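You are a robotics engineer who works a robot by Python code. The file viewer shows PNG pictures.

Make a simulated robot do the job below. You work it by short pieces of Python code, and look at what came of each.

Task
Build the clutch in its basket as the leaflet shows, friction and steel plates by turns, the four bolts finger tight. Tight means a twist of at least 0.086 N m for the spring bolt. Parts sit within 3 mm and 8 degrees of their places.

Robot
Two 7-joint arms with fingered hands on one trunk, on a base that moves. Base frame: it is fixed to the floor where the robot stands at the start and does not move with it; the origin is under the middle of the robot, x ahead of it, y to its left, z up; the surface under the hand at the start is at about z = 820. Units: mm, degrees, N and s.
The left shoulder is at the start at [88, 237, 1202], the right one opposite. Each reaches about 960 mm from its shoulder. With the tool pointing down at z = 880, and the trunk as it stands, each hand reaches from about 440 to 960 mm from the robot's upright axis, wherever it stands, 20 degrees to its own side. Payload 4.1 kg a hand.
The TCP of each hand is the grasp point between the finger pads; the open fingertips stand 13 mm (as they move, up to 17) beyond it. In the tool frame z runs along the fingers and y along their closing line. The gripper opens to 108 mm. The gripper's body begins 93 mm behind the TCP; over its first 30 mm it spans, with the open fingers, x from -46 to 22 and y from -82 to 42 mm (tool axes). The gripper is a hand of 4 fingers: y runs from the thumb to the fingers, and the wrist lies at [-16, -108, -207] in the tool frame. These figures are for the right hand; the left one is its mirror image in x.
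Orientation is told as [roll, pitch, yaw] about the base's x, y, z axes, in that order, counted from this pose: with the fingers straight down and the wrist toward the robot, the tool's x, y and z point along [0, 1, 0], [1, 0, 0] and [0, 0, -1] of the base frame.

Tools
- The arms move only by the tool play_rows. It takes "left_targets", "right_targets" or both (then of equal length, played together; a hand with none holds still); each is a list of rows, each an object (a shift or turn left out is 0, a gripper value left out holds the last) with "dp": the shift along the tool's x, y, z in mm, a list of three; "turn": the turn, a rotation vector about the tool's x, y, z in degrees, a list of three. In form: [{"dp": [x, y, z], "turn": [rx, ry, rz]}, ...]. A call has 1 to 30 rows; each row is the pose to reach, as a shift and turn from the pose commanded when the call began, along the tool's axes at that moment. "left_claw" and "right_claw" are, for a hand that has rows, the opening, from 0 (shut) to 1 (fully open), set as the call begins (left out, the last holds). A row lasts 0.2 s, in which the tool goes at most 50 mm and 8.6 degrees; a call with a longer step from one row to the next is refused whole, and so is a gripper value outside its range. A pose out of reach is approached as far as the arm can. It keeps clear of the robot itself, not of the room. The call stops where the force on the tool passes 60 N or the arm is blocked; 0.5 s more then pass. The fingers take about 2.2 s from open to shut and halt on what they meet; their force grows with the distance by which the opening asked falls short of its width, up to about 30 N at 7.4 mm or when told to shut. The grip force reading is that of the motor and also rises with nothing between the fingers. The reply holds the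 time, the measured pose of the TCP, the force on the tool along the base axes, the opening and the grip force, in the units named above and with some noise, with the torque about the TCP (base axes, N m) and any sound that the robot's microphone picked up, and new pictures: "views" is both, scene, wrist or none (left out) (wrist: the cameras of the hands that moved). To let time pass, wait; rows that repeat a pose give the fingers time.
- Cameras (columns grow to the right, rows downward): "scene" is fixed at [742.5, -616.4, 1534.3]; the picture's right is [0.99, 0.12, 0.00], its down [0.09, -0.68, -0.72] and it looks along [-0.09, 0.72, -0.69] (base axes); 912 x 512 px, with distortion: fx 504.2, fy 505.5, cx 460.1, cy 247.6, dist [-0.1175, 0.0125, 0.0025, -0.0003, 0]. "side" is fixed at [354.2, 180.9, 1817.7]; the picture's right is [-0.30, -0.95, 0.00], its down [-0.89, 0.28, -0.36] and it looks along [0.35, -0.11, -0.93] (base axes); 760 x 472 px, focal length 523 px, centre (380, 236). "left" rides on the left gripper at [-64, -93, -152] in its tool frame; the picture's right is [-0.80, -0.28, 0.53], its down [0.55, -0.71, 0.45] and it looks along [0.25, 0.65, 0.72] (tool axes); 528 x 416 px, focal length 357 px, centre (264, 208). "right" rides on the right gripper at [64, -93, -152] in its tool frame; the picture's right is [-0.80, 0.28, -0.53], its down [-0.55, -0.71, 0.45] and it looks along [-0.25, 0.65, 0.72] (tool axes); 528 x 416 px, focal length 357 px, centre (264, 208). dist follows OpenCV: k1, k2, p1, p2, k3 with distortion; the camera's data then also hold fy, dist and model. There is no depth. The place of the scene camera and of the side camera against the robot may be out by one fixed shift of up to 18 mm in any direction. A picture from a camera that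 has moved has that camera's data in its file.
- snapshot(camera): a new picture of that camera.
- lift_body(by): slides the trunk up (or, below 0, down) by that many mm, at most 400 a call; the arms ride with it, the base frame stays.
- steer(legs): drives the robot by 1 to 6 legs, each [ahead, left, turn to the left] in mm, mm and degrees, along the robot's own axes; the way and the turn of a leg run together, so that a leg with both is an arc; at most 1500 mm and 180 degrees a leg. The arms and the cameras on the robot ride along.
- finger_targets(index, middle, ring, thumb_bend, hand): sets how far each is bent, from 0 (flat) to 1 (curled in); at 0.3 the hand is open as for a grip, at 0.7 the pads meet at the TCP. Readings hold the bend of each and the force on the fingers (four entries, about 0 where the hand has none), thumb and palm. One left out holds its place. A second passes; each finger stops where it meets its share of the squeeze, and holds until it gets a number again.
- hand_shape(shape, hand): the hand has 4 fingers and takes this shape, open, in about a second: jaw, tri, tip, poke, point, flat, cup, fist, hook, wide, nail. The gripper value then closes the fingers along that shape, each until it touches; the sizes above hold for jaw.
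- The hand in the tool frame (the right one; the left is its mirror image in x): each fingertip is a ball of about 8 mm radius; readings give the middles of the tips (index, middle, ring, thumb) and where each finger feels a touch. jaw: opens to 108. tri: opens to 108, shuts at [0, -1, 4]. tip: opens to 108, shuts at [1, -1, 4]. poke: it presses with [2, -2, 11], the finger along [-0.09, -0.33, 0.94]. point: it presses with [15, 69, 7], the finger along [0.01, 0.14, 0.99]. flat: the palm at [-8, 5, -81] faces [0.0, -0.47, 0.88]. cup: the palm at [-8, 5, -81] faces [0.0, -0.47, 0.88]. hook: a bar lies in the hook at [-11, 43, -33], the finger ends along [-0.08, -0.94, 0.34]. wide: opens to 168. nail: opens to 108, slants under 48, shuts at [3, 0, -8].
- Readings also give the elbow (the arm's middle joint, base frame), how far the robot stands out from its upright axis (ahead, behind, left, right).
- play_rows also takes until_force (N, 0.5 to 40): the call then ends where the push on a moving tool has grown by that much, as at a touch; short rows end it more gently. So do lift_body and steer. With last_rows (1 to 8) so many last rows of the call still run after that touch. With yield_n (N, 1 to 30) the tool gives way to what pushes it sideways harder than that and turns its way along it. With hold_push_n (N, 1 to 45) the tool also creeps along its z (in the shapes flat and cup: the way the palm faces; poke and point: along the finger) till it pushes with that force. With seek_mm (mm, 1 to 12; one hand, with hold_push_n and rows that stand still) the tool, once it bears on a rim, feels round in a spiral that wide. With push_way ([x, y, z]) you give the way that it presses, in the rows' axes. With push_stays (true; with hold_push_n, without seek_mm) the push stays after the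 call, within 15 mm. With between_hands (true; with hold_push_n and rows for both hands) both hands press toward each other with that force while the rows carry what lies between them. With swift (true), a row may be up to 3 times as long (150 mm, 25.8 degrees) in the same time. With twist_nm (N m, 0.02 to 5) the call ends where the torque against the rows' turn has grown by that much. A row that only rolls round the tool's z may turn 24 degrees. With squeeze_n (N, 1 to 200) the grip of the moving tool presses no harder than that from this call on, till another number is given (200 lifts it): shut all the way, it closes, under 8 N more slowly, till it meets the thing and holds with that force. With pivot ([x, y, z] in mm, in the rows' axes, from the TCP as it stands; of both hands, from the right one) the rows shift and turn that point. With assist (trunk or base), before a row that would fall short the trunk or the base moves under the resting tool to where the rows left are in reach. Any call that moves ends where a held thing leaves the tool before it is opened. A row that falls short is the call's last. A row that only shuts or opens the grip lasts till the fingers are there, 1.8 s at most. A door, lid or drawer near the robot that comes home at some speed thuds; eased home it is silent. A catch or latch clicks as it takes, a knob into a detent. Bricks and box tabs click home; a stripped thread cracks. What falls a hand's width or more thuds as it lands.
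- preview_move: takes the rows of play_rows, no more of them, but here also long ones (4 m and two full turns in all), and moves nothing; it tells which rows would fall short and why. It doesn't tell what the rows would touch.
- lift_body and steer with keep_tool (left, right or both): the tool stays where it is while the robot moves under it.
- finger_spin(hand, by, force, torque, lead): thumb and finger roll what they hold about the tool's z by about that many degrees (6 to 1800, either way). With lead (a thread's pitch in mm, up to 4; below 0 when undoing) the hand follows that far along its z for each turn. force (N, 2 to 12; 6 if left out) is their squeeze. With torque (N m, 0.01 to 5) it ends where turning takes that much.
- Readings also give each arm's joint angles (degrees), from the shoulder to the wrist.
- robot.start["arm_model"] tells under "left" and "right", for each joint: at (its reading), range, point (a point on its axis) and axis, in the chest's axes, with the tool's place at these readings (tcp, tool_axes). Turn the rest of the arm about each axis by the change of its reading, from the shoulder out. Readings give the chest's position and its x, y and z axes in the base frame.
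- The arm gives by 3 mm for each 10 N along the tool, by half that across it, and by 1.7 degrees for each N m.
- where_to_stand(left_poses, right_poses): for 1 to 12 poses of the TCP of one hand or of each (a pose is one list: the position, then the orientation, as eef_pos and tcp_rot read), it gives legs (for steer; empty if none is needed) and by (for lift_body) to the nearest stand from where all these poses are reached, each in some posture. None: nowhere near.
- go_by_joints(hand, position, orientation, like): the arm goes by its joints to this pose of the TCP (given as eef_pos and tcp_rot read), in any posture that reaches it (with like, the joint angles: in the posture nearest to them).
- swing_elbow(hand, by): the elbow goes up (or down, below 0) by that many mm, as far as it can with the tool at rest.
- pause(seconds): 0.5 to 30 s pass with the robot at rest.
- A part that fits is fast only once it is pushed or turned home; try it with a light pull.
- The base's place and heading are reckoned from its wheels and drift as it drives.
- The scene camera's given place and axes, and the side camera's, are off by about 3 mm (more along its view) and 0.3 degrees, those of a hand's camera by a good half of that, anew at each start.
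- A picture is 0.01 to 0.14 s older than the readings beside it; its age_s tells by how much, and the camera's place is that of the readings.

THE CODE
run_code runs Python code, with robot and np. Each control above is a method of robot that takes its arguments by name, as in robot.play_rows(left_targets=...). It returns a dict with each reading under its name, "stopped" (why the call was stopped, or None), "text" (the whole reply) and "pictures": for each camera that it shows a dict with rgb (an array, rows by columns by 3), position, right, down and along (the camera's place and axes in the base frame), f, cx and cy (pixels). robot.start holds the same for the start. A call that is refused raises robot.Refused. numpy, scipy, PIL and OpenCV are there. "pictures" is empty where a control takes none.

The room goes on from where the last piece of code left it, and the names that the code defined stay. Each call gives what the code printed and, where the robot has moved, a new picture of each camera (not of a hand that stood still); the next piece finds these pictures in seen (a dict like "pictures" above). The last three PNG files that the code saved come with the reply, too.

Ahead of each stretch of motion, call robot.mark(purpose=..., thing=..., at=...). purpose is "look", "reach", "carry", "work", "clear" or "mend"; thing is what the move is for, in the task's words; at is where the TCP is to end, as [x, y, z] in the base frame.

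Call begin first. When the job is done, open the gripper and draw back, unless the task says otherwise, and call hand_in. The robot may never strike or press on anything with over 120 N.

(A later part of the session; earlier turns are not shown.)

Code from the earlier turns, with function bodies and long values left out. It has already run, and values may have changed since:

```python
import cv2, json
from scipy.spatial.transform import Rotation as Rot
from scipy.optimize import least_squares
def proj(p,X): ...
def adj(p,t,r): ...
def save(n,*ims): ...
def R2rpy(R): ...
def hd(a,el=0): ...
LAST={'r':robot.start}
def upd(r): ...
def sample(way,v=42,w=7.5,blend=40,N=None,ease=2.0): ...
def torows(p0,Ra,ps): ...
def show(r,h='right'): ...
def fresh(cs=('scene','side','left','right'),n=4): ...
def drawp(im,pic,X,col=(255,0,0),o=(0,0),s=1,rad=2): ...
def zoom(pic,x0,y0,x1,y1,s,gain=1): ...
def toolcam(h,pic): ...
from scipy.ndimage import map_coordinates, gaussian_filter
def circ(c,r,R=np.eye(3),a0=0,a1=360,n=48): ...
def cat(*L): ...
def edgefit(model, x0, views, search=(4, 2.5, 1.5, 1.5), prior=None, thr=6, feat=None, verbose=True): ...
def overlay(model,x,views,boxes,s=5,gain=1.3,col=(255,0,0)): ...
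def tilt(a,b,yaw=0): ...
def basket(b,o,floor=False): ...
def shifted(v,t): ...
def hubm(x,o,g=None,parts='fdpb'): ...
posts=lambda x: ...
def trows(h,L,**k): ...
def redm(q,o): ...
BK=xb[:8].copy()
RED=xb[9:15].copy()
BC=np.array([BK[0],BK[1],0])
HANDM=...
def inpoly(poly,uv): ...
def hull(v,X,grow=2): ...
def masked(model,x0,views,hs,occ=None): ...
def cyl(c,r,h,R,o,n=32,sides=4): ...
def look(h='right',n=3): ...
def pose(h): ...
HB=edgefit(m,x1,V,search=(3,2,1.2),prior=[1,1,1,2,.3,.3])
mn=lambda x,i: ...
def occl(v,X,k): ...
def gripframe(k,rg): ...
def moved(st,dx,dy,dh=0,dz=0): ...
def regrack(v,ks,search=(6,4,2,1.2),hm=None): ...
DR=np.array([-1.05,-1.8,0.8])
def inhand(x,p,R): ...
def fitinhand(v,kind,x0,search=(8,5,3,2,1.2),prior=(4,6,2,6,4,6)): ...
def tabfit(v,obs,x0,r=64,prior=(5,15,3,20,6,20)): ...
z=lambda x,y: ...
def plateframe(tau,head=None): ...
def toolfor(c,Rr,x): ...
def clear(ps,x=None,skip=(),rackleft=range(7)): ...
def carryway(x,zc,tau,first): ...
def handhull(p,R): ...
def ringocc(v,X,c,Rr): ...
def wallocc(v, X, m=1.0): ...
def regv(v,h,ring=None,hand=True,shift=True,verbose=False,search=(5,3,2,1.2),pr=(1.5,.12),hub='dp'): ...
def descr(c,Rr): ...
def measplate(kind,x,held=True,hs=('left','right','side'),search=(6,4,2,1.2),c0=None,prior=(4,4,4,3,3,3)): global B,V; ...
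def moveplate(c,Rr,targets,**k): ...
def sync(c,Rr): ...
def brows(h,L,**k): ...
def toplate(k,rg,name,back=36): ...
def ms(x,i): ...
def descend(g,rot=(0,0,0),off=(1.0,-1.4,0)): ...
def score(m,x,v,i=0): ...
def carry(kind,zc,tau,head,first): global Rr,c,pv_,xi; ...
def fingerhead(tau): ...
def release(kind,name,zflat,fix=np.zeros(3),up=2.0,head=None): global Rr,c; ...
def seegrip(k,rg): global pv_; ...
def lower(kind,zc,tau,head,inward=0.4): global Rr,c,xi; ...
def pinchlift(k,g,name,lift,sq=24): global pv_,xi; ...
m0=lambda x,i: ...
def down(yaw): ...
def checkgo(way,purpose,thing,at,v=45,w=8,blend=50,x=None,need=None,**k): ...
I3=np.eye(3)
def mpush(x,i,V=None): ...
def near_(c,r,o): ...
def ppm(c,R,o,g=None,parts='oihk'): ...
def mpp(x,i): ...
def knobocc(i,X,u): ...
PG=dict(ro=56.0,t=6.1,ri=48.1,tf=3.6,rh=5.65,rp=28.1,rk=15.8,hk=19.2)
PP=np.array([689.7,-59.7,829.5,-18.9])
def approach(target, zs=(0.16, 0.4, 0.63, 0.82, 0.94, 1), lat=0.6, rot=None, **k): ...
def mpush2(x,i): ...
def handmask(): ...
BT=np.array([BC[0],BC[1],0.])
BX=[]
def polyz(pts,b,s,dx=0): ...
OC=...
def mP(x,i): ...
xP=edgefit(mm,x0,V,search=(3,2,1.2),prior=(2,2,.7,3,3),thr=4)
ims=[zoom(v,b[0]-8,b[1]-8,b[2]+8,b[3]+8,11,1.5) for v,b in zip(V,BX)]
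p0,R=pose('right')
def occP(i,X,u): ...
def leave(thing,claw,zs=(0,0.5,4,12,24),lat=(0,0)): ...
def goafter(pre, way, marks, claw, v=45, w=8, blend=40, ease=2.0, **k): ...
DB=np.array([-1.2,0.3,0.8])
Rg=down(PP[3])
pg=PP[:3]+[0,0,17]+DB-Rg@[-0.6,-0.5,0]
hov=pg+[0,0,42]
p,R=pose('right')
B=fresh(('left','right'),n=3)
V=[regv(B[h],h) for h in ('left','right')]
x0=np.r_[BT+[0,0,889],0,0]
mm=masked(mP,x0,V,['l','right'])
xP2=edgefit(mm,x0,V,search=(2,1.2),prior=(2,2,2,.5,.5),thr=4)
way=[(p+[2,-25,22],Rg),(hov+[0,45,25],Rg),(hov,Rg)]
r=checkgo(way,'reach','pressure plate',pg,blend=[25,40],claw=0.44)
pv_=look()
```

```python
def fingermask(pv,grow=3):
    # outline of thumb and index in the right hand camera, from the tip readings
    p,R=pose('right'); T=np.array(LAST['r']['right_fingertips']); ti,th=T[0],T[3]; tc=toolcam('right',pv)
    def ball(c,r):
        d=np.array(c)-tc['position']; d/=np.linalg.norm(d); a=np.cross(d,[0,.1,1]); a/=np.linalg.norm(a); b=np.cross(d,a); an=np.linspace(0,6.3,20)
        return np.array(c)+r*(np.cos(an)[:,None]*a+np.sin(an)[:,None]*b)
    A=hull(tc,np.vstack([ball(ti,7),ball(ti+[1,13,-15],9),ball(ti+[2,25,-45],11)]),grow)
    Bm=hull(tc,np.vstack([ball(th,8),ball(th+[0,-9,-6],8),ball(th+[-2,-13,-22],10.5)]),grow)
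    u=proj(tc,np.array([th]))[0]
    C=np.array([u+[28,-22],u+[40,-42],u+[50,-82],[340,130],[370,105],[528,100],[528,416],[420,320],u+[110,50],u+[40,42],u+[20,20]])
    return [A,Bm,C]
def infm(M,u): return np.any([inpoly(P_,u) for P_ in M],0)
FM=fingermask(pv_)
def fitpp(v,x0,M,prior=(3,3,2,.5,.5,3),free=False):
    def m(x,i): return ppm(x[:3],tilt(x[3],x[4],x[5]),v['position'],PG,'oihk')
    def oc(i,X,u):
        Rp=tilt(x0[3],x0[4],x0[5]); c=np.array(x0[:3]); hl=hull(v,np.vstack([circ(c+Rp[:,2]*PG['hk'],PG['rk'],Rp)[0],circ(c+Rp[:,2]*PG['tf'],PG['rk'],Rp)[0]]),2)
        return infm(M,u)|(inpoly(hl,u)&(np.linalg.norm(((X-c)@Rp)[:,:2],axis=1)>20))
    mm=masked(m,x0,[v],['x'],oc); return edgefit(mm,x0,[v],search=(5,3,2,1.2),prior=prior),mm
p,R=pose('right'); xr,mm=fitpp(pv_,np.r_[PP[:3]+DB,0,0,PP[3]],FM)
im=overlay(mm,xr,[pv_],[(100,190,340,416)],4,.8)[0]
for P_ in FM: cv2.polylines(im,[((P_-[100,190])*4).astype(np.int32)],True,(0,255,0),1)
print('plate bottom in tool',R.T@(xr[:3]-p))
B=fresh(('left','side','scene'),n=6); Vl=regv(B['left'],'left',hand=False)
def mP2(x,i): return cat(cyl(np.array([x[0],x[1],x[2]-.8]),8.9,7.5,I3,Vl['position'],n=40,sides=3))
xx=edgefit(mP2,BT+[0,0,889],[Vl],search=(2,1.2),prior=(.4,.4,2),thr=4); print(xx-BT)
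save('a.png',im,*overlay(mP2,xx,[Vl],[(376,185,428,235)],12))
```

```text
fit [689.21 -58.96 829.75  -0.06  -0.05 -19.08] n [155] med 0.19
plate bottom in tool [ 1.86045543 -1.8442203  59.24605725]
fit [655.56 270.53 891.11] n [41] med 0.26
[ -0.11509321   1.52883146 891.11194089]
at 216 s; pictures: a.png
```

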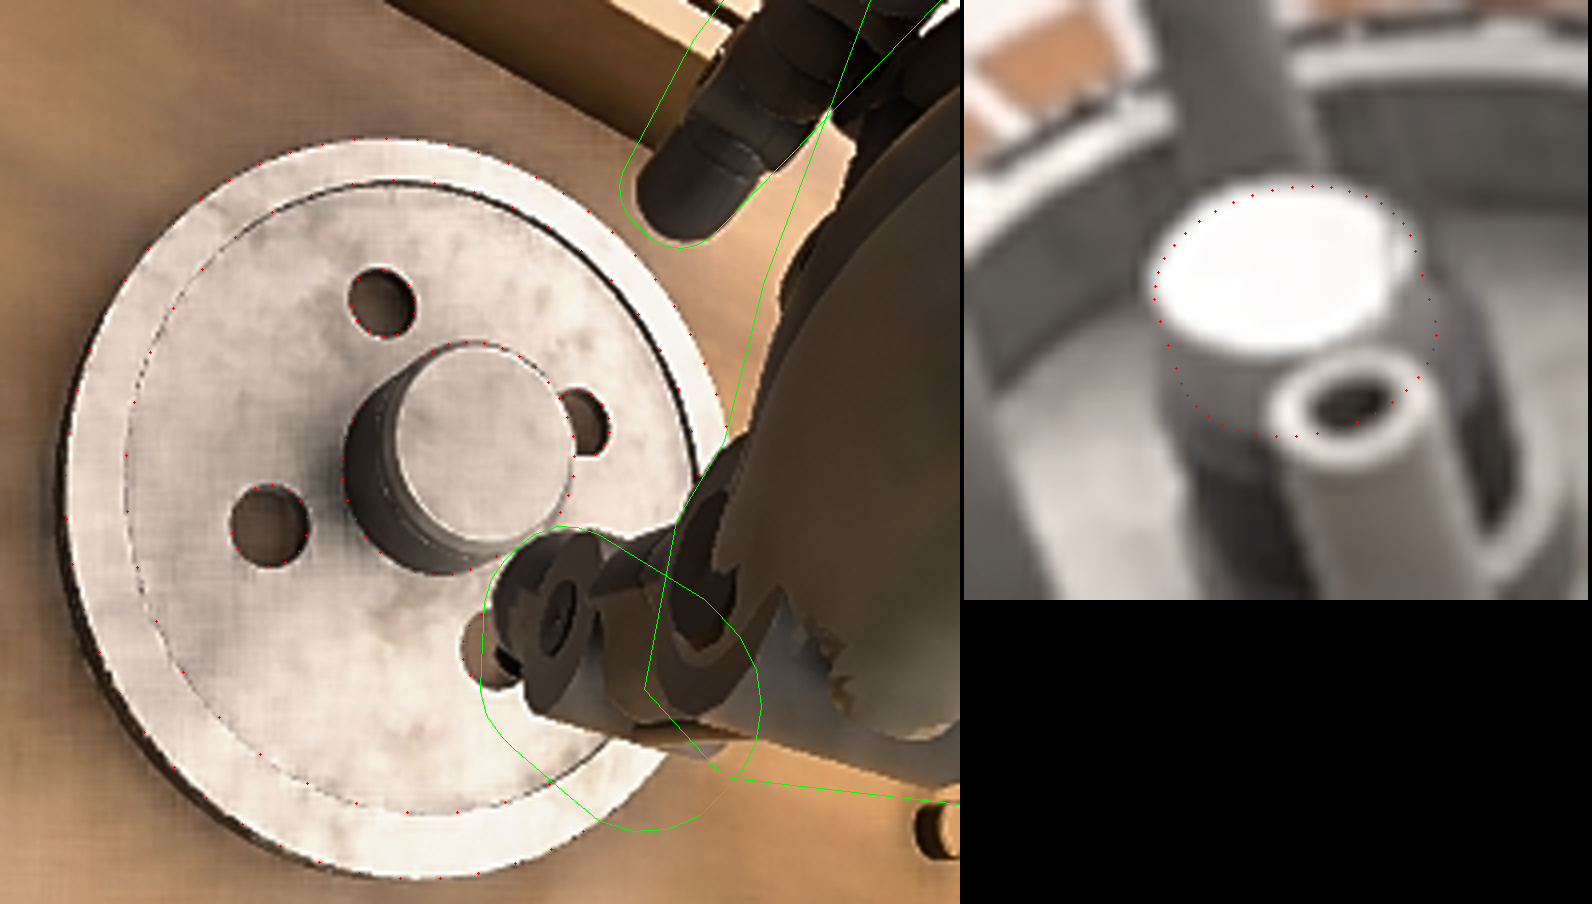

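```python
tgt=xr[:3]+[0,0,17.0]-R@[-0.6,-0.5,0]+[-0.5,0,0]
r=approach(tgt,claw=0.40)
pv_=look(); p,R=pose('right'); FM=fingermask(pv_); xr,mm=fitpp(pv_,xr,FM); print('plate bottom in tool',R.T@(xr[:3]-p), r['right_fingertips'])
im=overlay(mm,xr,[pv_],[(120,170,360,416)],4,1)[0]; save('a.png',im)
```

```text
t 217.5 stop None | right [689.7, -57.4, 846.3] [-0.3, 0.1, -18.9] F [-0.7, -0.1, 0.4] M [0.0, 0.03, -0.01] w 45.1 gf 0.1 [0.1, 0.0, 0.0, 0.1, 0.1, 0.0]
    ["right joints allow a turn about the tool's z of: [300.0, -150.0]"]
fit [688.73 -58.8  829.75  -0.23  -0.04 -18.78] n [112] med 0.22
plate bottom in tool [-1.50109495 -0.74982489 16.89554385] [[-0.2, 29.6, 4.3], [-10.3, -3.9, -51.0], [-26.8, -7.6, -59.8], [-2.1, -30.4, 3.5]]
at 218 s; pictures: scene, right, side, a.png
```

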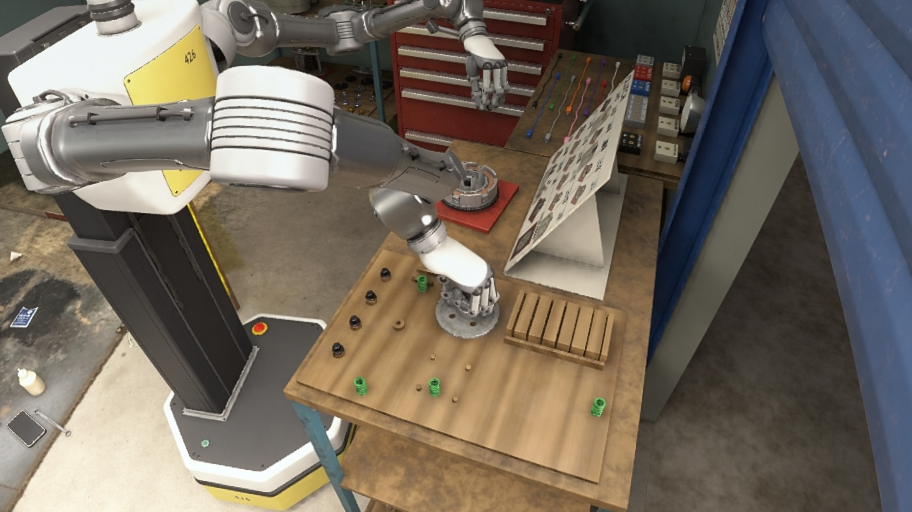

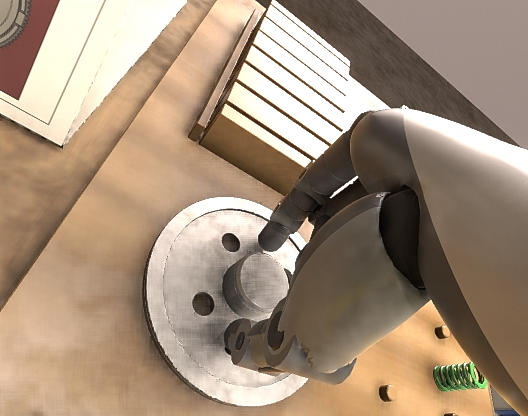

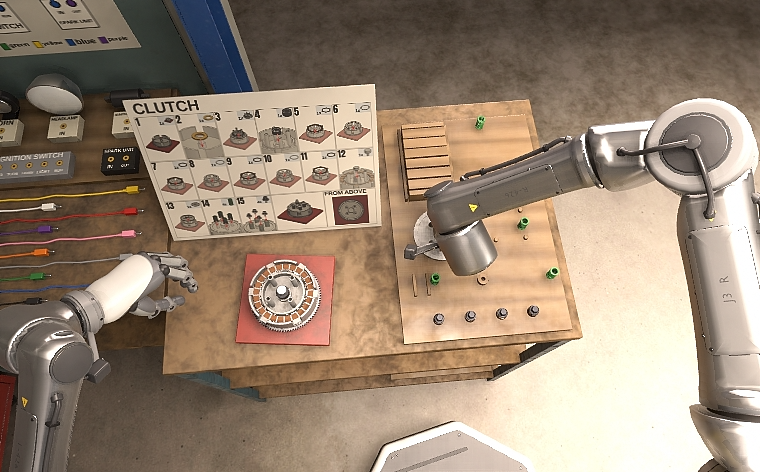

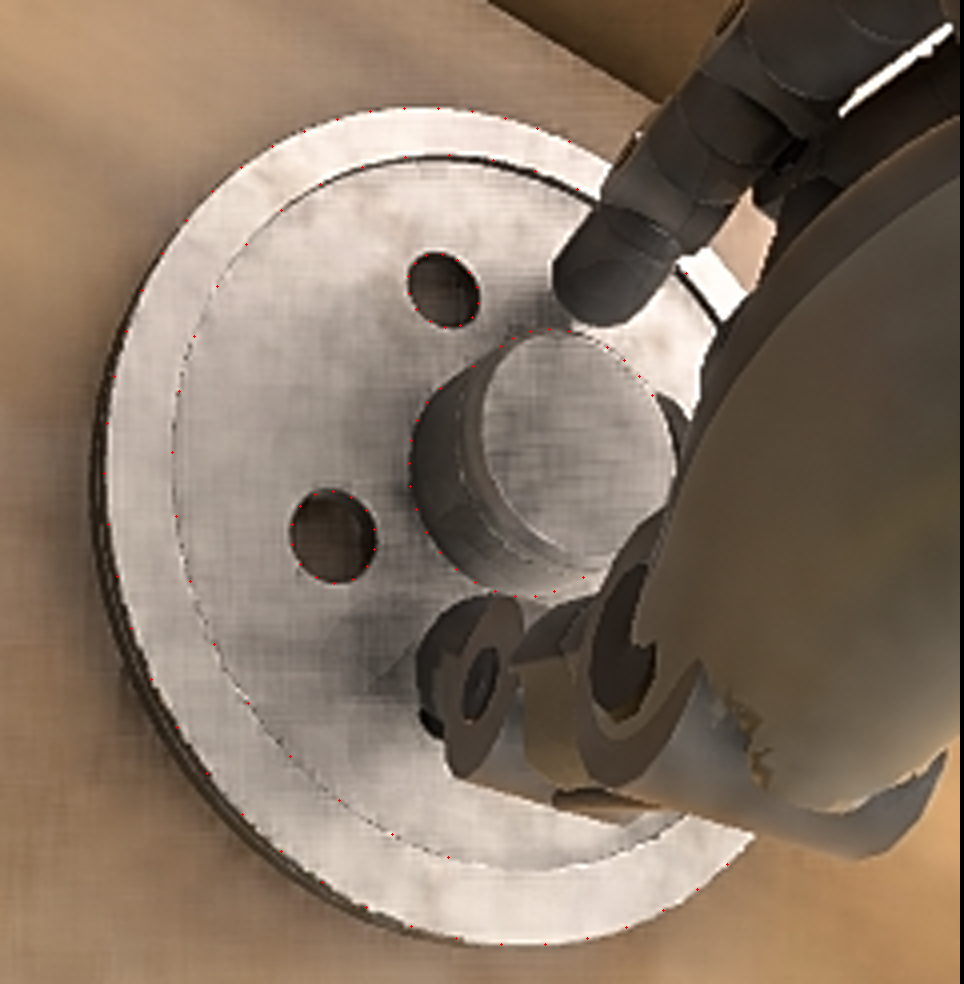

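```python
d=[-0.9,-0.2,0]
r=trows('right',[d,d,d],claw=0.2,squeeze_n=16); print(r['right_fingertips'])
robot.mark(purpose='carry',thing='pressure plate',at=[655,268.5,891])
if 26<r['right_grip_width']<35:
    r=brows('right',[[0,0,z_] for z_ in (2.5,8,17,30,44,54)]); print(r['right_fingertips'])
pv_=look(); p,R=pose('right'); FM=fingermask(pv_); xr,mm=fitpp(pv_,np.r_[p+R@[-.5,-.5,17],0,0,-18.8],FM,prior=(2,2,2,4,4,3)); print('plate bottom in tool',R.T@(xr[:3]-p))
im=overlay(mm,xr,[pv_],[(120,170,360,416)],4,1)[0]; save('a.png',im)
```

```text
t 219.2 stop None | right [689.7, -56.9, 848.7] [-0.3, 0.0, -18.9] F [0.0, 1.1, -0.3] M [-0.03, 0.03, -0.01] w 30.0 gf 16.2 [13.4, 0.0, 0.0, 0.0, 13.9, 0.0]
    ["right joints allow a turn about the tool's z of: [300.0, -150.0]"]
[[0.5, 21.4, 4.4], [-9.3, -4.2, -59.7], [-27.2, -7.3, -68.1], [-0.3, -21.0, 3.3]]
t 220.9 stop None | right [690.4, -58.0, 901.5] [-0.3, 0.0, -18.9] F [-0.8, 0.2, -1.4] M [-0.01, 0.01, 0.01] w 29.5 gf 16.2 [12.9, 0.0, 0.1, 0.0, 13.2, 0.1]
    ["right joints allow a turn about the tool's z of: [300.0, -60.0]"]
[[0.5, 21.4, 4.4], [-9.2, -2.9, -63.5], [-26.7, -3.6, -71.1], [-0.3, -21.0, 3.3]]
fit [690.4  -59.13 883.49   0.56   0.11 -18.57] n [108] med 0.21
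plate bottom in tool [-0.62709303  0.52354001 18.24013128]
at 221 s; pictures: scene, right, side, a.png
```

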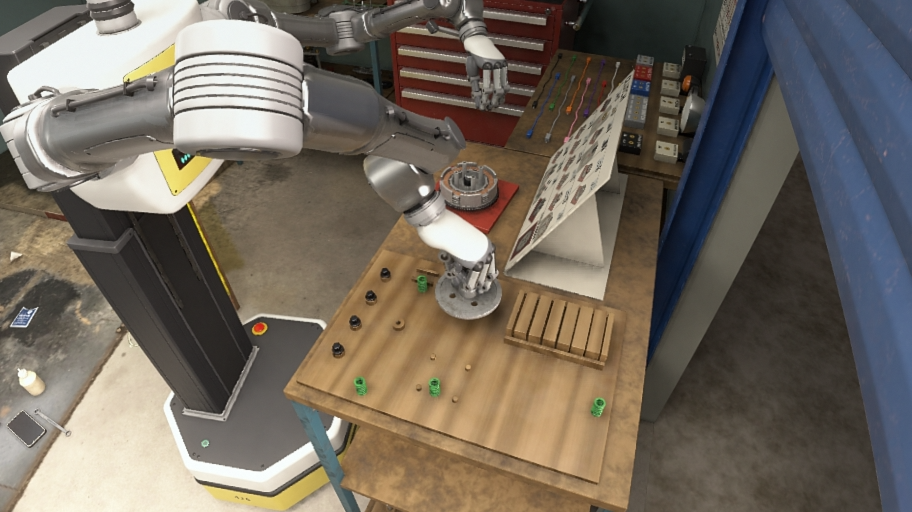

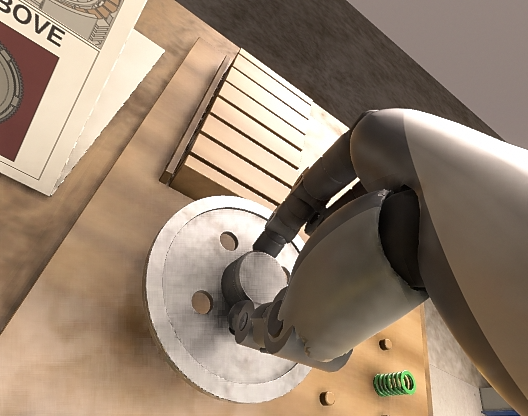

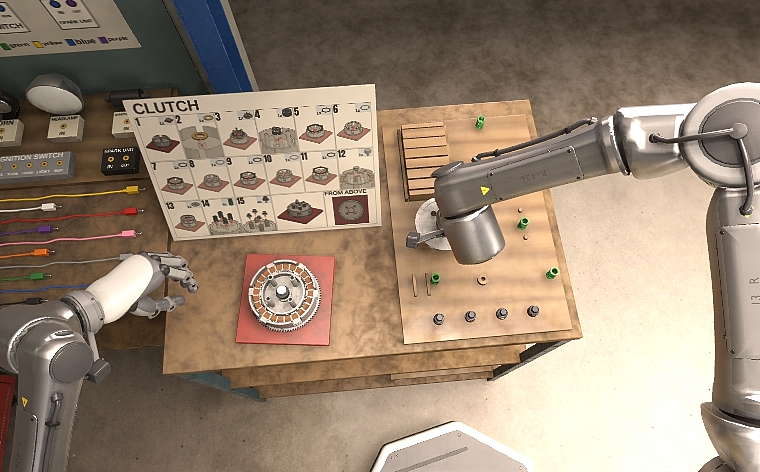

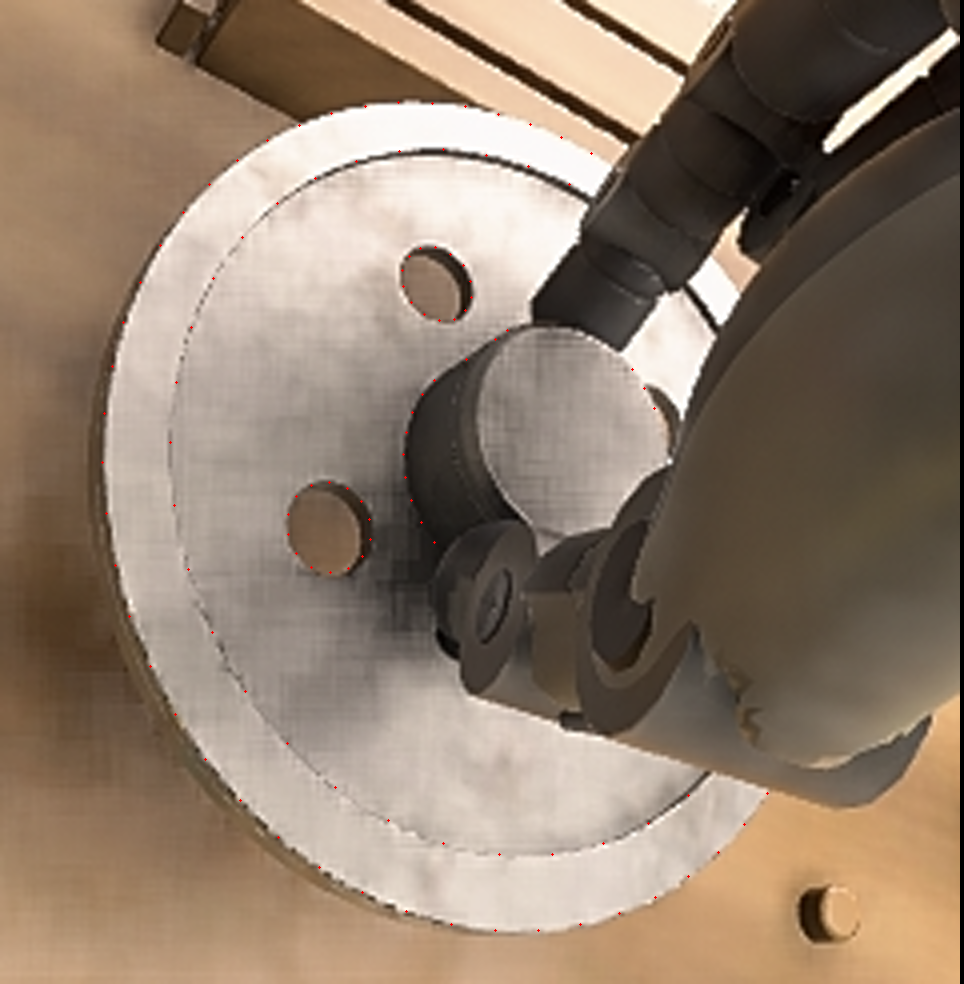

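```python
ph=R.T@(xr[:3]-p); Rh=R.T@tilt(xr[3],xr[4],xr[5])
Rt=tilt(0,0,HB[3]-90); Rg=Rt@Rh.T; print(R2rpy(Rg))
HC=np.array([HB[0],HB[1],0.])
hov=HC+DR+[0.6,1.2,911.5]-Rg@ph
way=[(p+[-8,40,45],R),(hov+[0,-8,20],Rg),(hov,Rg)]
ps=sample([(p,R)]+way,v=40,blend=[45,18]); print([(np.round(np.linalg.norm((q+Q@ph-HC)[:2])),np.round((q+Q@ph)[2])) for q,Q in ps])
r=checkgo(way,None,'pressure plate',hov,v=40,blend=[45,18],hold=1)
def ppocc(v,X,c,Rp):
    o=np.array(v['position']); n=Rp[:,2]; t=((c+n*3-o)@n)/((X-o)@n); Y=o+(X-o)*t[:,None]; return (t<1.0)&(np.linalg.norm(Y-c,axis=1)<PG['ro']+3)
def regw(pic,h,occ=None,hub='dp',search=(5,3,2,1.2),pr=(1.5,.12),hand=True):
    v=shifted(pic,-DR) if h in('left','right') else pic
    def tf(X,x):
        c=np.array(v['position']); return (X-c-x[:3])@Rot.from_rotvec(np.radians(x[3:])).as_matrix()+c
    b2=redm(RED,v['position']); k2=~inpoly(hull(v,np.vstack([circ(BC+[0,0,881],63)[0],circ(BC+[0,0,842],69)[0]])),proj(v,b2[0]))
    b1=basket(BK,v['position'],False); b3=cat(*[circ([BC[0],BC[1],BK[7]],62,a0=BK[5]+60*k+13,a1=BK[5]+60*k+50,n=6) for k in range(6) if (v['position']-BC-hd(BK[5]+60*k+30)*62)@hd(BK[5]+60*k+30)>0])
    L=[b1,(b2[0][k2],b2[1][k2]),b3]+([hubm(HB,v['position'],parts=hub)] if hub else []); base=cat(*L); u=proj(v,base[0]); keep=np.ones(len(u),bool)
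    if h=='right': keep&=~infm(fingermask(pic),u)
    if h=='left': keep&=~inpoly(HANDM[h],u)
    if h!='right' and hand:
        p,R=pose('right'); keep&=~inpoly(hull(v,handhull(p-DR,R)[0]),u)
    if occ is not None: keep&=~occ(v,base[0])
    base=(base[0][keep],base[1][keep])
    x=edgefit(lambda x,i:(tf(base[0],x),base[1]),np.zeros(6),[v],search=search,prior=[pr[0]]*3+[pr[1]]*3,verbose=False)
    q=adj(v,x[:3],x[3:]); q['regpts']=base[0]; q['regx']=x; return q
def measpp(hub='dp',x0=None,held=True):
    global V,B
    B=fresh(('left','right'),n=4); p,R=pose('right')
    if x0 is None:
        c=p-DR+R@ph; Rp=R@Rh; yw=np.degrees(np.arctan2(Rp[1,0],Rp[0,0])); rv=np.degrees(Rot.from_matrix(Rp@tilt(0,0,yw).T).as_rotvec()); x0=np.r_[c,rv[:2],yw]
    c=x0[:3]; Rp=tilt(*x0[3:])
    V=[regw(B[h],h,lambda v,X:ppocc(v,X,c,Rp),hub=hub) for h in ('left','right')]; print('reg',[v['regx'].round(1).tolist() for v in V],[len(v['regpts']) for v in V])
    FM=fingermask(B['right'])
    def m(x,i): return ppm(x[:3],tilt(x[3],x[4],x[5]),V[i]['position'],PG,'oihk')
    def oc(i,X,u):
        v=V[i]; hl=hull(v,np.vstack([circ(c+Rp[:,2]*PG['hk'],PG['rk'],Rp)[0],circ(c+Rp[:,2]*PG['tf'],PG['rk'],Rp)[0]]),2)
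        b=inpoly(hl,u)&(np.linalg.norm(((X-c)@Rp)[:,:2],axis=1)>20)
        if c[2]<900:
            for q in posts(HB): b|=inpoly(hull(v,np.vstack([circ(q,4.5)[0],circ([q[0],q[1],c[2]+6],4.5)[0]]),1),u)
        if c[2]<876: b|=wallocc(v,X)
        if i==1: return b|infm(FM,u)
        T=np.array(LAST['r']['right_fingertips'])
        for t,dd in ((T[0],[1,15,-18]),(T[3],[0,-15,-15])):
            b|=inpoly(hull(v,np.vstack([circ(p-DR+R@(t+e),11)[0] for e in ([0,0,5],dd,np.array(dd)*[1,1.5,4])])),u)
        return b
    mm=masked(m,x0,V,['left','x'],oc); x=edgefit(mm,x0,V,search=(5,3,2,1.2),prior=(3,3,3,2,2,2))
    print('off',(x[:3]-HC).round(2),'tilt',x[3:5].round(2),'yaw err',round(x[5]-(HB[3]-90),2))
    bx=[]
    for v in V:
        u=proj(v,np.vstack([circ(x[:3]+[0,0,6],60)[0],circ(BC+[0,0,865],66)[0]])); lo=np.maximum(u.min(0)-6,0).astype(int); hi=np.minimum(u.max(0)+6,v['rgb'].shape[1::-1]).astype(int); bx.append((lo[0],lo[1],hi[0],hi[1]))
    s=min(4.6,1640/sum(b[2]-b[0] for b in bx)); ims=overlay(mm,x,V,bx,s,1)
    for im,v,b in zip(ims,V,bx): drawp(im,v,v['regpts'],(0,255,255),b[:2],s,1)
    save('a.png',*ims); return x
xw=measpp()
```

```text
[ -0.73565657  -0.2786531  -18.696726  ]
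[(np.float64(320.0), np.float64(895.0)), (np.float64(297.0), np.float64(915.0)), (np.float64(261.0), np.float64(928.0)), (np.float64(222.0), np.float64(929.0)), (np.float64(184.0), np.float64(930.0)), (np.float64(145.0), np.float64(930.0)), (np.float64(107.0), np.float64(931.0)), (np.float64(68.0), np.float64(931.0)), (np.float64(30.0), np.float64(932.0)), (np.float64(6.0), np.float64(924.0)), (np.float64(1.0), np.float64(912.0))]
11 {'hand-leaflet': 85, 'hand-rack': 1128, 'hand-table': 44, 'hand-lefthand': 68, 'hand-posts': 17}
every row is in reach
t 224.6 stop None | right [653.2, 270.1, 931.3] [-0.4, -0.2, -18.5] F [-0.5, -0.7, -1.1] M [-0.01, -0.02, 0.04] w 29.3 gf 15.9 [12.8, 0.0, 0.0, 0.0, 12.9, 0.0]
    ["right joints allow a turn about the tool's z of: [40.0, -80.0]"]
[[0.5, 21.4, 4.4], [-9.2, -2.9, -63.5], [-26.7, -3.6, -71.1], [-0.3, -21.0, 3.3]] [110.9, 1.1, -101.3, 66.5, -99.7, 75.4, -70.2] [504.1, -3.2, 1297.1]
reg [[3.4, 0.2, -1.1, -0.4, 0.0, -0.9], [2.3, 0.1, -2.5, -0.0, 0.2, -1.6]] [122, 95]
fit [653.66 269.3  911.18   0.03   0.43 -19.42] n [103, 77] med 0.2
off [ -1.83   0.   911.18] tilt [0.03 0.43] yaw err -1.1
at 225 s; pictures: scene, right, side, a.png
```

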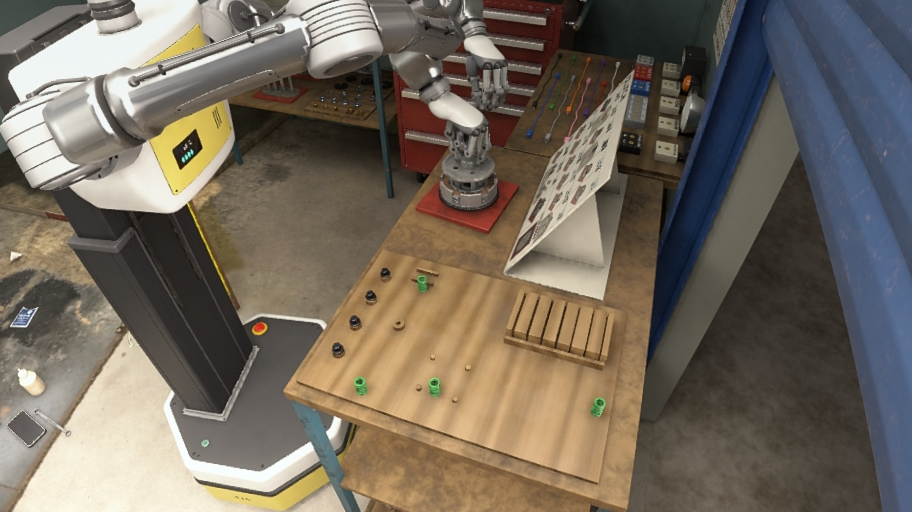

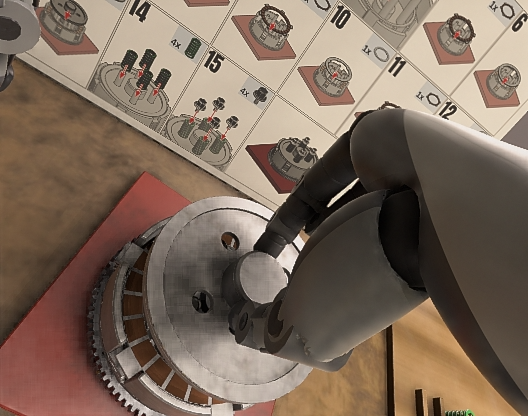

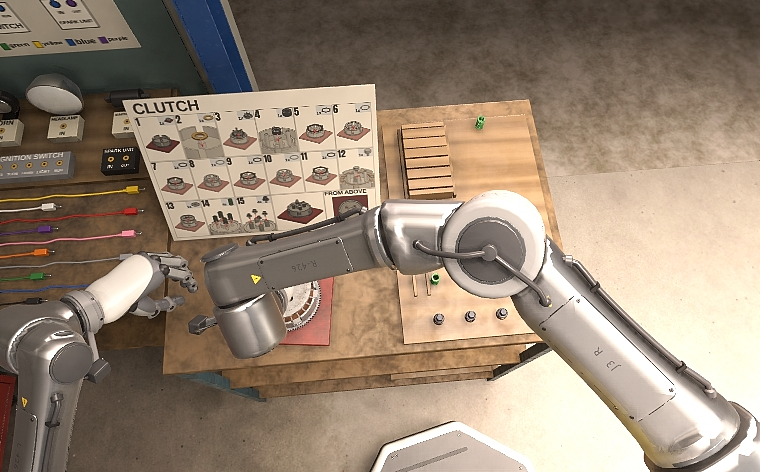

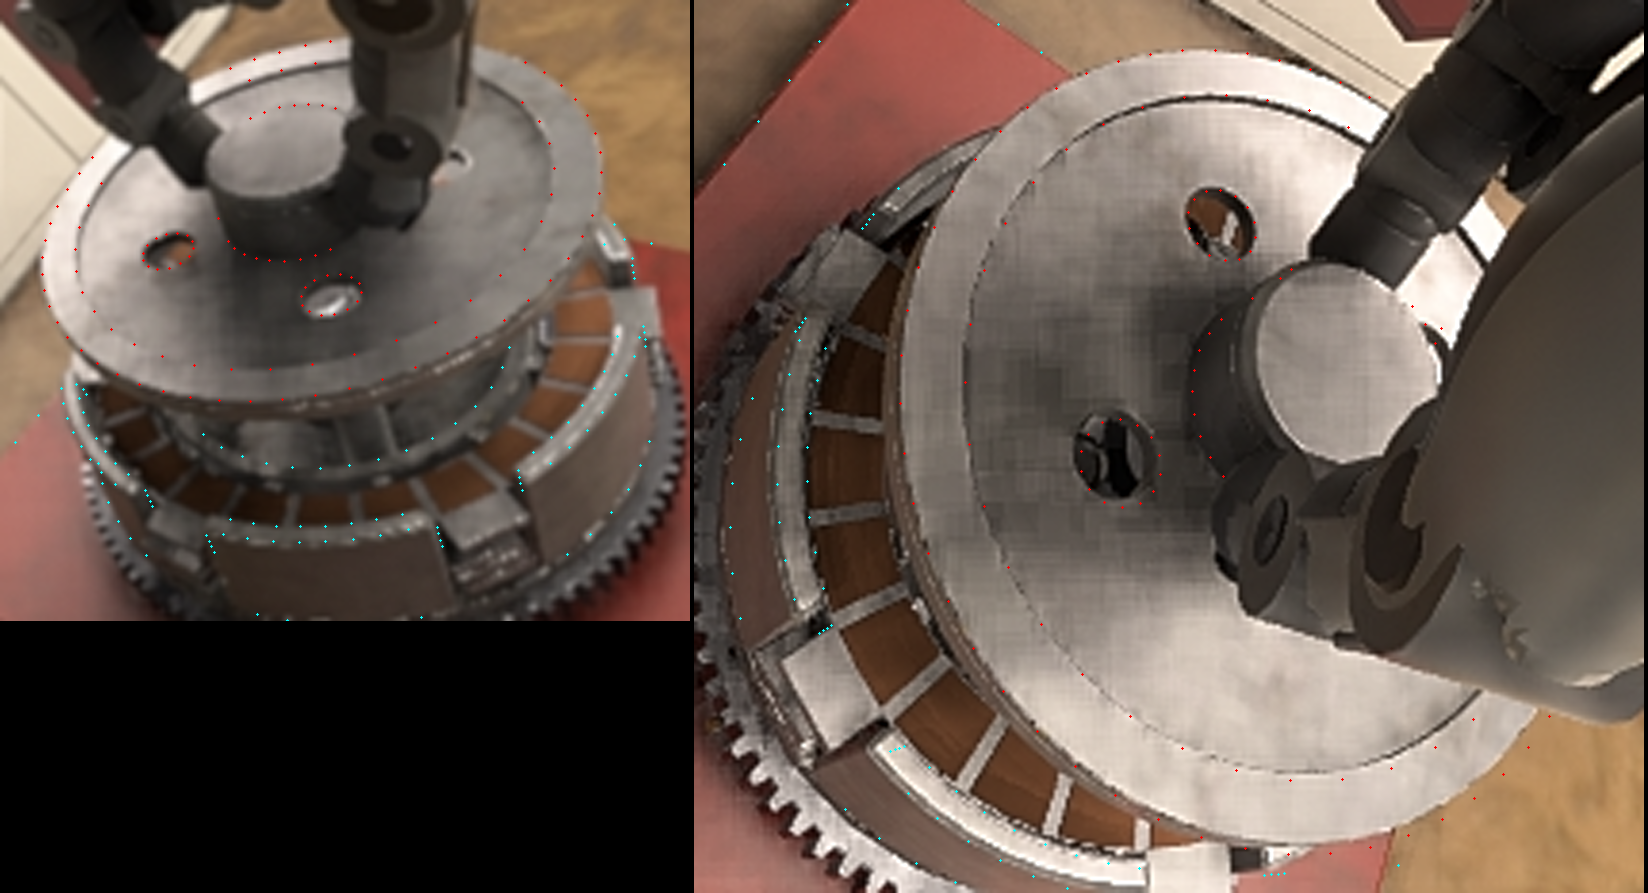

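```python
REFL=Vl
T0={'left':np.array([0.,-2.,0.3]),'right':np.array([0,-1.2,0.]),'side':np.zeros(3),'scene':np.zeros(3)}
def regw(pic,h,occ=None,hub='dp',search=(4,2.5,1.5,1.2),hand=True,t0=None,extra=None):
    v=shifted(pic,-DR) if h in('left','right') else pic
    b2=redm(RED,v['position']); k2=~inpoly(hull(v,np.vstack([circ(BC+[0,0,881],63)[0],circ(BC+[0,0,842],69)[0]])),proj(v,b2[0]))
    b1=basket(BK,v['position'],False); b3=cat(*[circ([BC[0],BC[1],BK[7]],62,a0=BK[5]+60*k+13,a1=BK[5]+60*k+50,n=6) for k in range(6) if (v['position']-BC-hd(BK[5]+60*k+30)*62)@hd(BK[5]+60*k+30)>0])
    L=[b1,(b2[0][k2],b2[1][k2]),b3]+([hubm(HB,v['position'],parts=hub)] if hub else [])+([extra(v)] if extra else []); base=cat(*L); u=proj(v,base[0]); keep=np.ones(len(u),bool)
    if h=='right': keep&=~infm(fingermask(pic),u)
    if h=='left': keep&=~inpoly(HANDM[h],u)
    if h!='right' and hand:
        p,R=pose('right'); keep&=~inpoly(hull(v,handhull(p-DR,R)[0]),u)
    if occ is not None: keep&=~occ(v,base[0])
    base=(base[0][keep],base[1][keep]); m=lambda x,i:(base[0]-x,base[1]); best=None; t0=T0[h] if t0 is None else t0
    for d in ([0,0,0],[1.5,0,0],[-1.5,0,0],[0,1.5,0],[0,-1.5,0]):
        x=edgefit(m,t0+d,[v],search=search,prior=[2,2,1],verbose=False); sc_=score(m,x,v)
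        if best is None or sc_>best[0]: best=(sc_,x)
    x=best[1]; q=shifted(v,x); q['regpts']=base[0]; q['regx']=x; return q
def track(ref,pic,occ=None):
    # the left hand stands still: follow small patches of the basket from a clear picture
    v=shifted(pic,-DR); X=np.vstack([ref['regpts'],circ(BC+[0,0,846],67,n=60)[0]]); u=proj(ref,X); k=(u[:,0]>8)&(u[:,0]<520)&(u[:,1]>8)&(u[:,1]<408)
    if occ is not None: k&=~occ(v,X)
    p,R=pose('right'); k&=~inpoly(hull(v,handhull(p-DR,R)[0],8),u); X=X[k]; u=u[k]
    g=lambda im:(lambda a:np.clip(128+40*(a-gaussian_filter(a,4))/np.sqrt(gaussian_filter((a-gaussian_filter(a,4))**2,4)+9),0,255).astype(np.uint8))(im.astype(float).mean(2))
    u2,st,er=cv2.calcOpticalFlowPyrLK(g(ref['rgb']),g(pic['rgb']),u.astype(np.float32),None,winSize=(13,13),maxLevel=1); ok=(st[:,0]>0)&(er[:,0]<np.percentile(er[st>0],70))
    s=least_squares(lambda x:np.r_[((proj(v,X[ok]-x)-u2[ok])/.25).ravel(),(x-T0['left'])/2],T0['left'],loss='soft_l1')
    q=shifted(v,s.x); q['regpts']=X[ok]; q['regx']=s.x; q['res']=np.median(np.abs(s.fun))*.25; return q
c=xw[:3]; Rp=tilt(*xw[3:]); oc_=lambda v,X:ppocc(v,X,c,Rp)
print(REFL['regx'].round(2))
for h in ('left','right'): q=regw(B[h],h,oc_); print(h,q['regx'].round(2))
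q=track(REFL,B['left'],oc_); print('track',q['regx'].round(2),q['res'],len(q['regpts']))
xw=measpp()
```

```text
[-0.2  -2.18  1.86  0.01  0.09 -0.02]
left [-0.33 -1.81  1.8 ]
right [-1.51 -2.62 -1.19]
track [-0.64 -2.14  1.72] 0.0972077394388009 112
reg [[-0.2, -2.2, 1.2], [-1.6, -2.6, -1.0]] [122, 95]
fit [654.11 268.2  910.57  -0.04   0.02 -19.02] n [99, 106] med 0.22
off [ -1.39  -1.1  910.57] tilt [-0.04  0.02] yaw err -0.7
at 225 s; pictures: a.png
```

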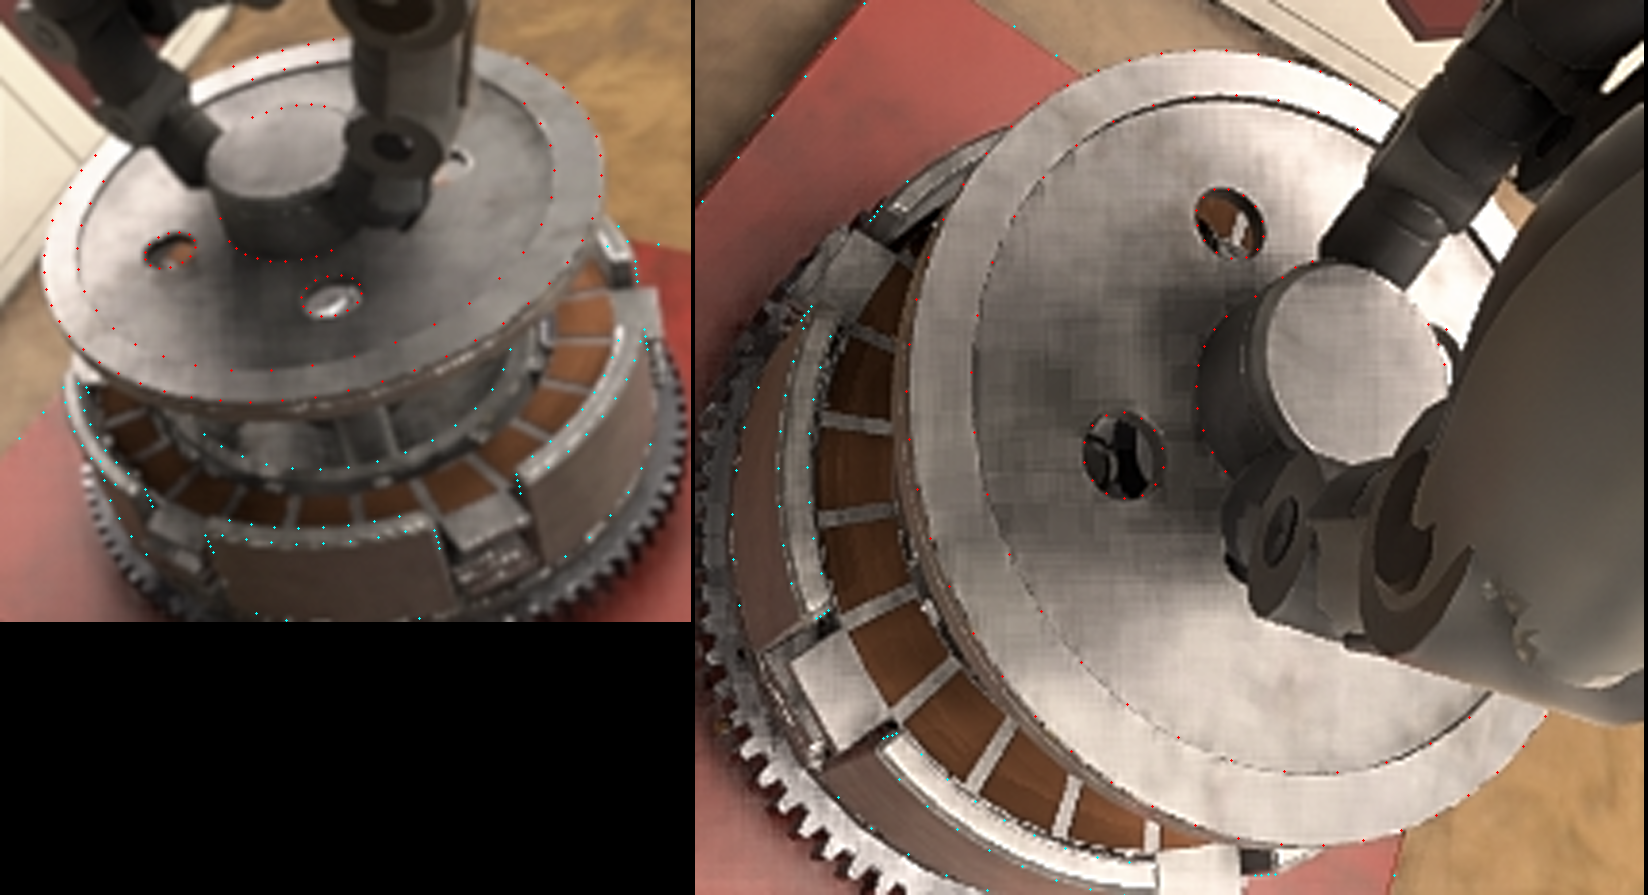

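```python
def movepp(xw,zs,off=(0,0),**k):
    p,R=pose('right'); c=xw[:3]; Rp=tilt(*xw[3:]); Rt=tilt(0,0,HB[3]-90); dR=Rt@Rp.T; L=[]
    for z_ in zs:
        ct=HC+[off[0],off[1],z_]; L.append((ct+dR@(p-DR-c)+DR,dR@R))
    r=upd(robot.play_rows(right_targets=torows(p,R,L),**k)); show(r); p2,R2=pose('right'); print('moved',(p2-p).round(2)); return r
def syncpp(xw):
    global ph,Rh
    p,R=pose('right'); ph=R.T@(xw[:3]+DR-p); Rh=R.T@tilt(*xw[3:])
syncpp(xw)
r=movepp(xw,[909,906.5,904,901.5,899,896.5],off=(-0.3,-0.1),until_force=2.2)
xw=measpp()
```

```text
t 226.3 stop None | right [654.0, 270.4, 918.3] [-0.5, -0.3, -18.1] F [-0.3, -0.4, -1.1] M [-0.03, 0.04, 0.02] w 29.3 gf 16.3 [12.8, 0.1, 0.1, 0.0, 12.9, 0.1]
    ["right joints allow a turn about the tool's z of: [40.0, -80.0]"]
moved [ -0.18   0.2  -13.  ]
reg [[0.1, -2.4, 1.1], [0.1, -2.3, -1.4]] [147, 140]
fit [654.67 268.8  897.56   0.13   0.19 -18.55] n [90, 94] med 0.27
off [ -0.82  -0.5  897.56] tilt [0.13 0.19] yaw err -0.23
at 226 s; pictures: scene, right, side, a.png
```

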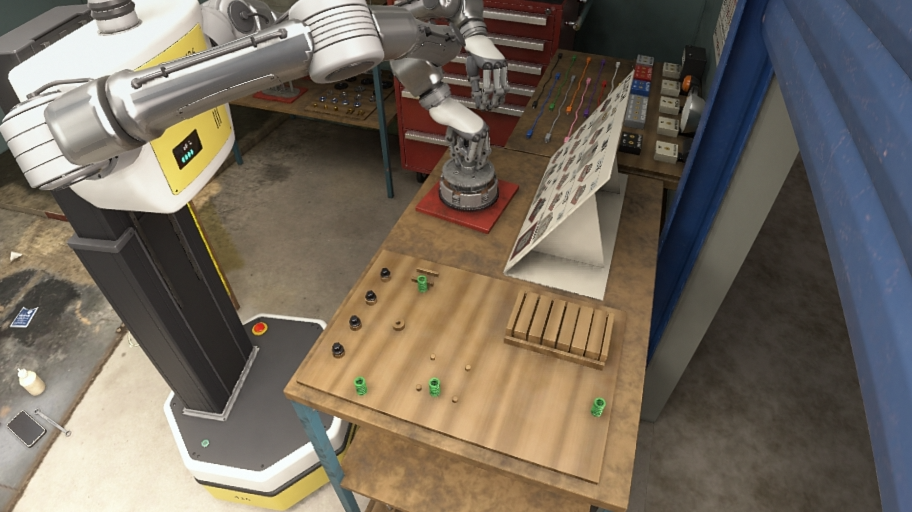

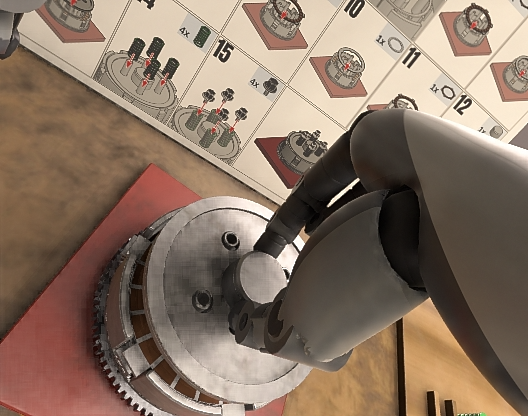

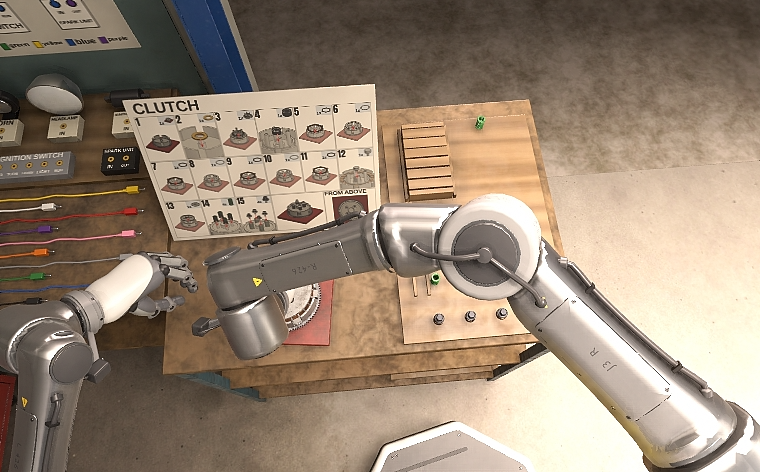

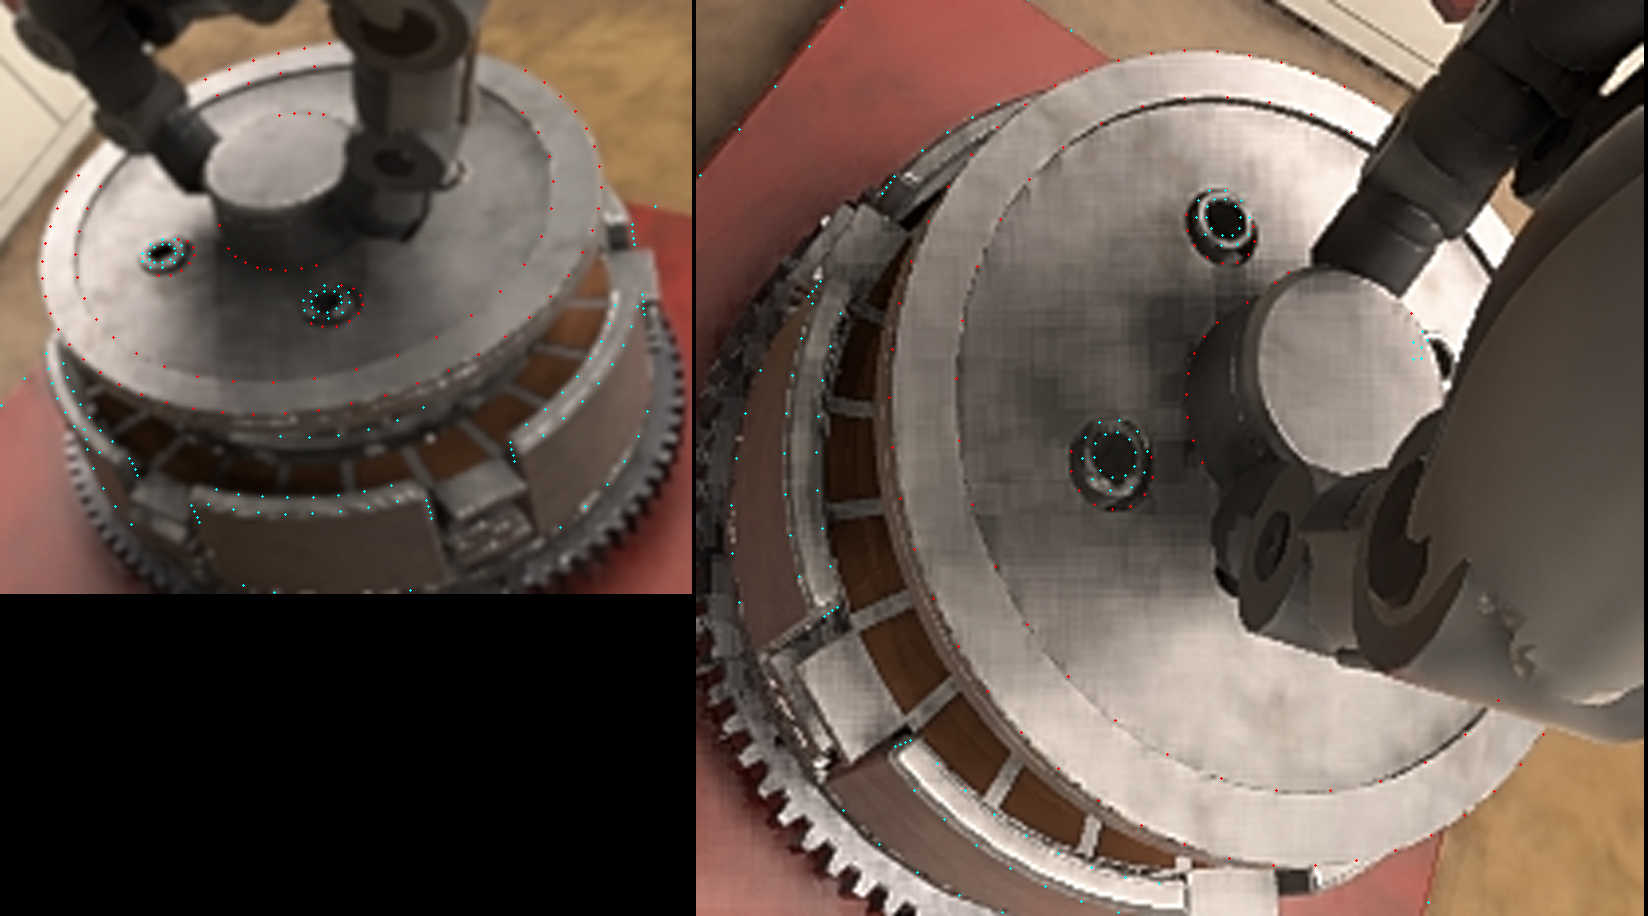

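```python
syncpp(xw)
r=movepp(xw,[895,891,886.5,882,878.5,875.8,873.8,872.2,871.0],off=(-0.2,-0.1),until_force=4)
xw=measpp(hub='p')
```

```text
t 228.6 stop stopped in row 9 (right hand): the force on the tool changed by as much as was asked; the commanded pose now lies on the row's line, as far along as the tool got | right [653.8, 270.6, 894.1] [-0.7, -0.4, -17.5] F [1.0, -0.3, 1.9] M [0.02, -0.01, -0.02] w 29.3 gf 16.4 [13.2, 0.1, 0.0, 0.0, 13.4, 0.1]
    ["right joints allow a turn about the tool's z of: [40.0, -80.0]", "stopped in row 9 (right hand): the force on the tool changed by as much as was asked; the commanded pose now lies on the row's line, as far along as the tool got"]
moved [  1.07   0.28 -24.29]
reg [[-0.4, -2.7, 0.4], [-2.0, -2.5, -0.3]] [130, 165]
fit [654.82 268.65 873.81  -0.17  -0.06 -17.46] n [71, 81] med 0.18
off [ -0.67  -0.66 873.81] tilt [-0.17 -0.06] yaw err 0.86
at 229 s; pictures: scene, right, side, a.png
```

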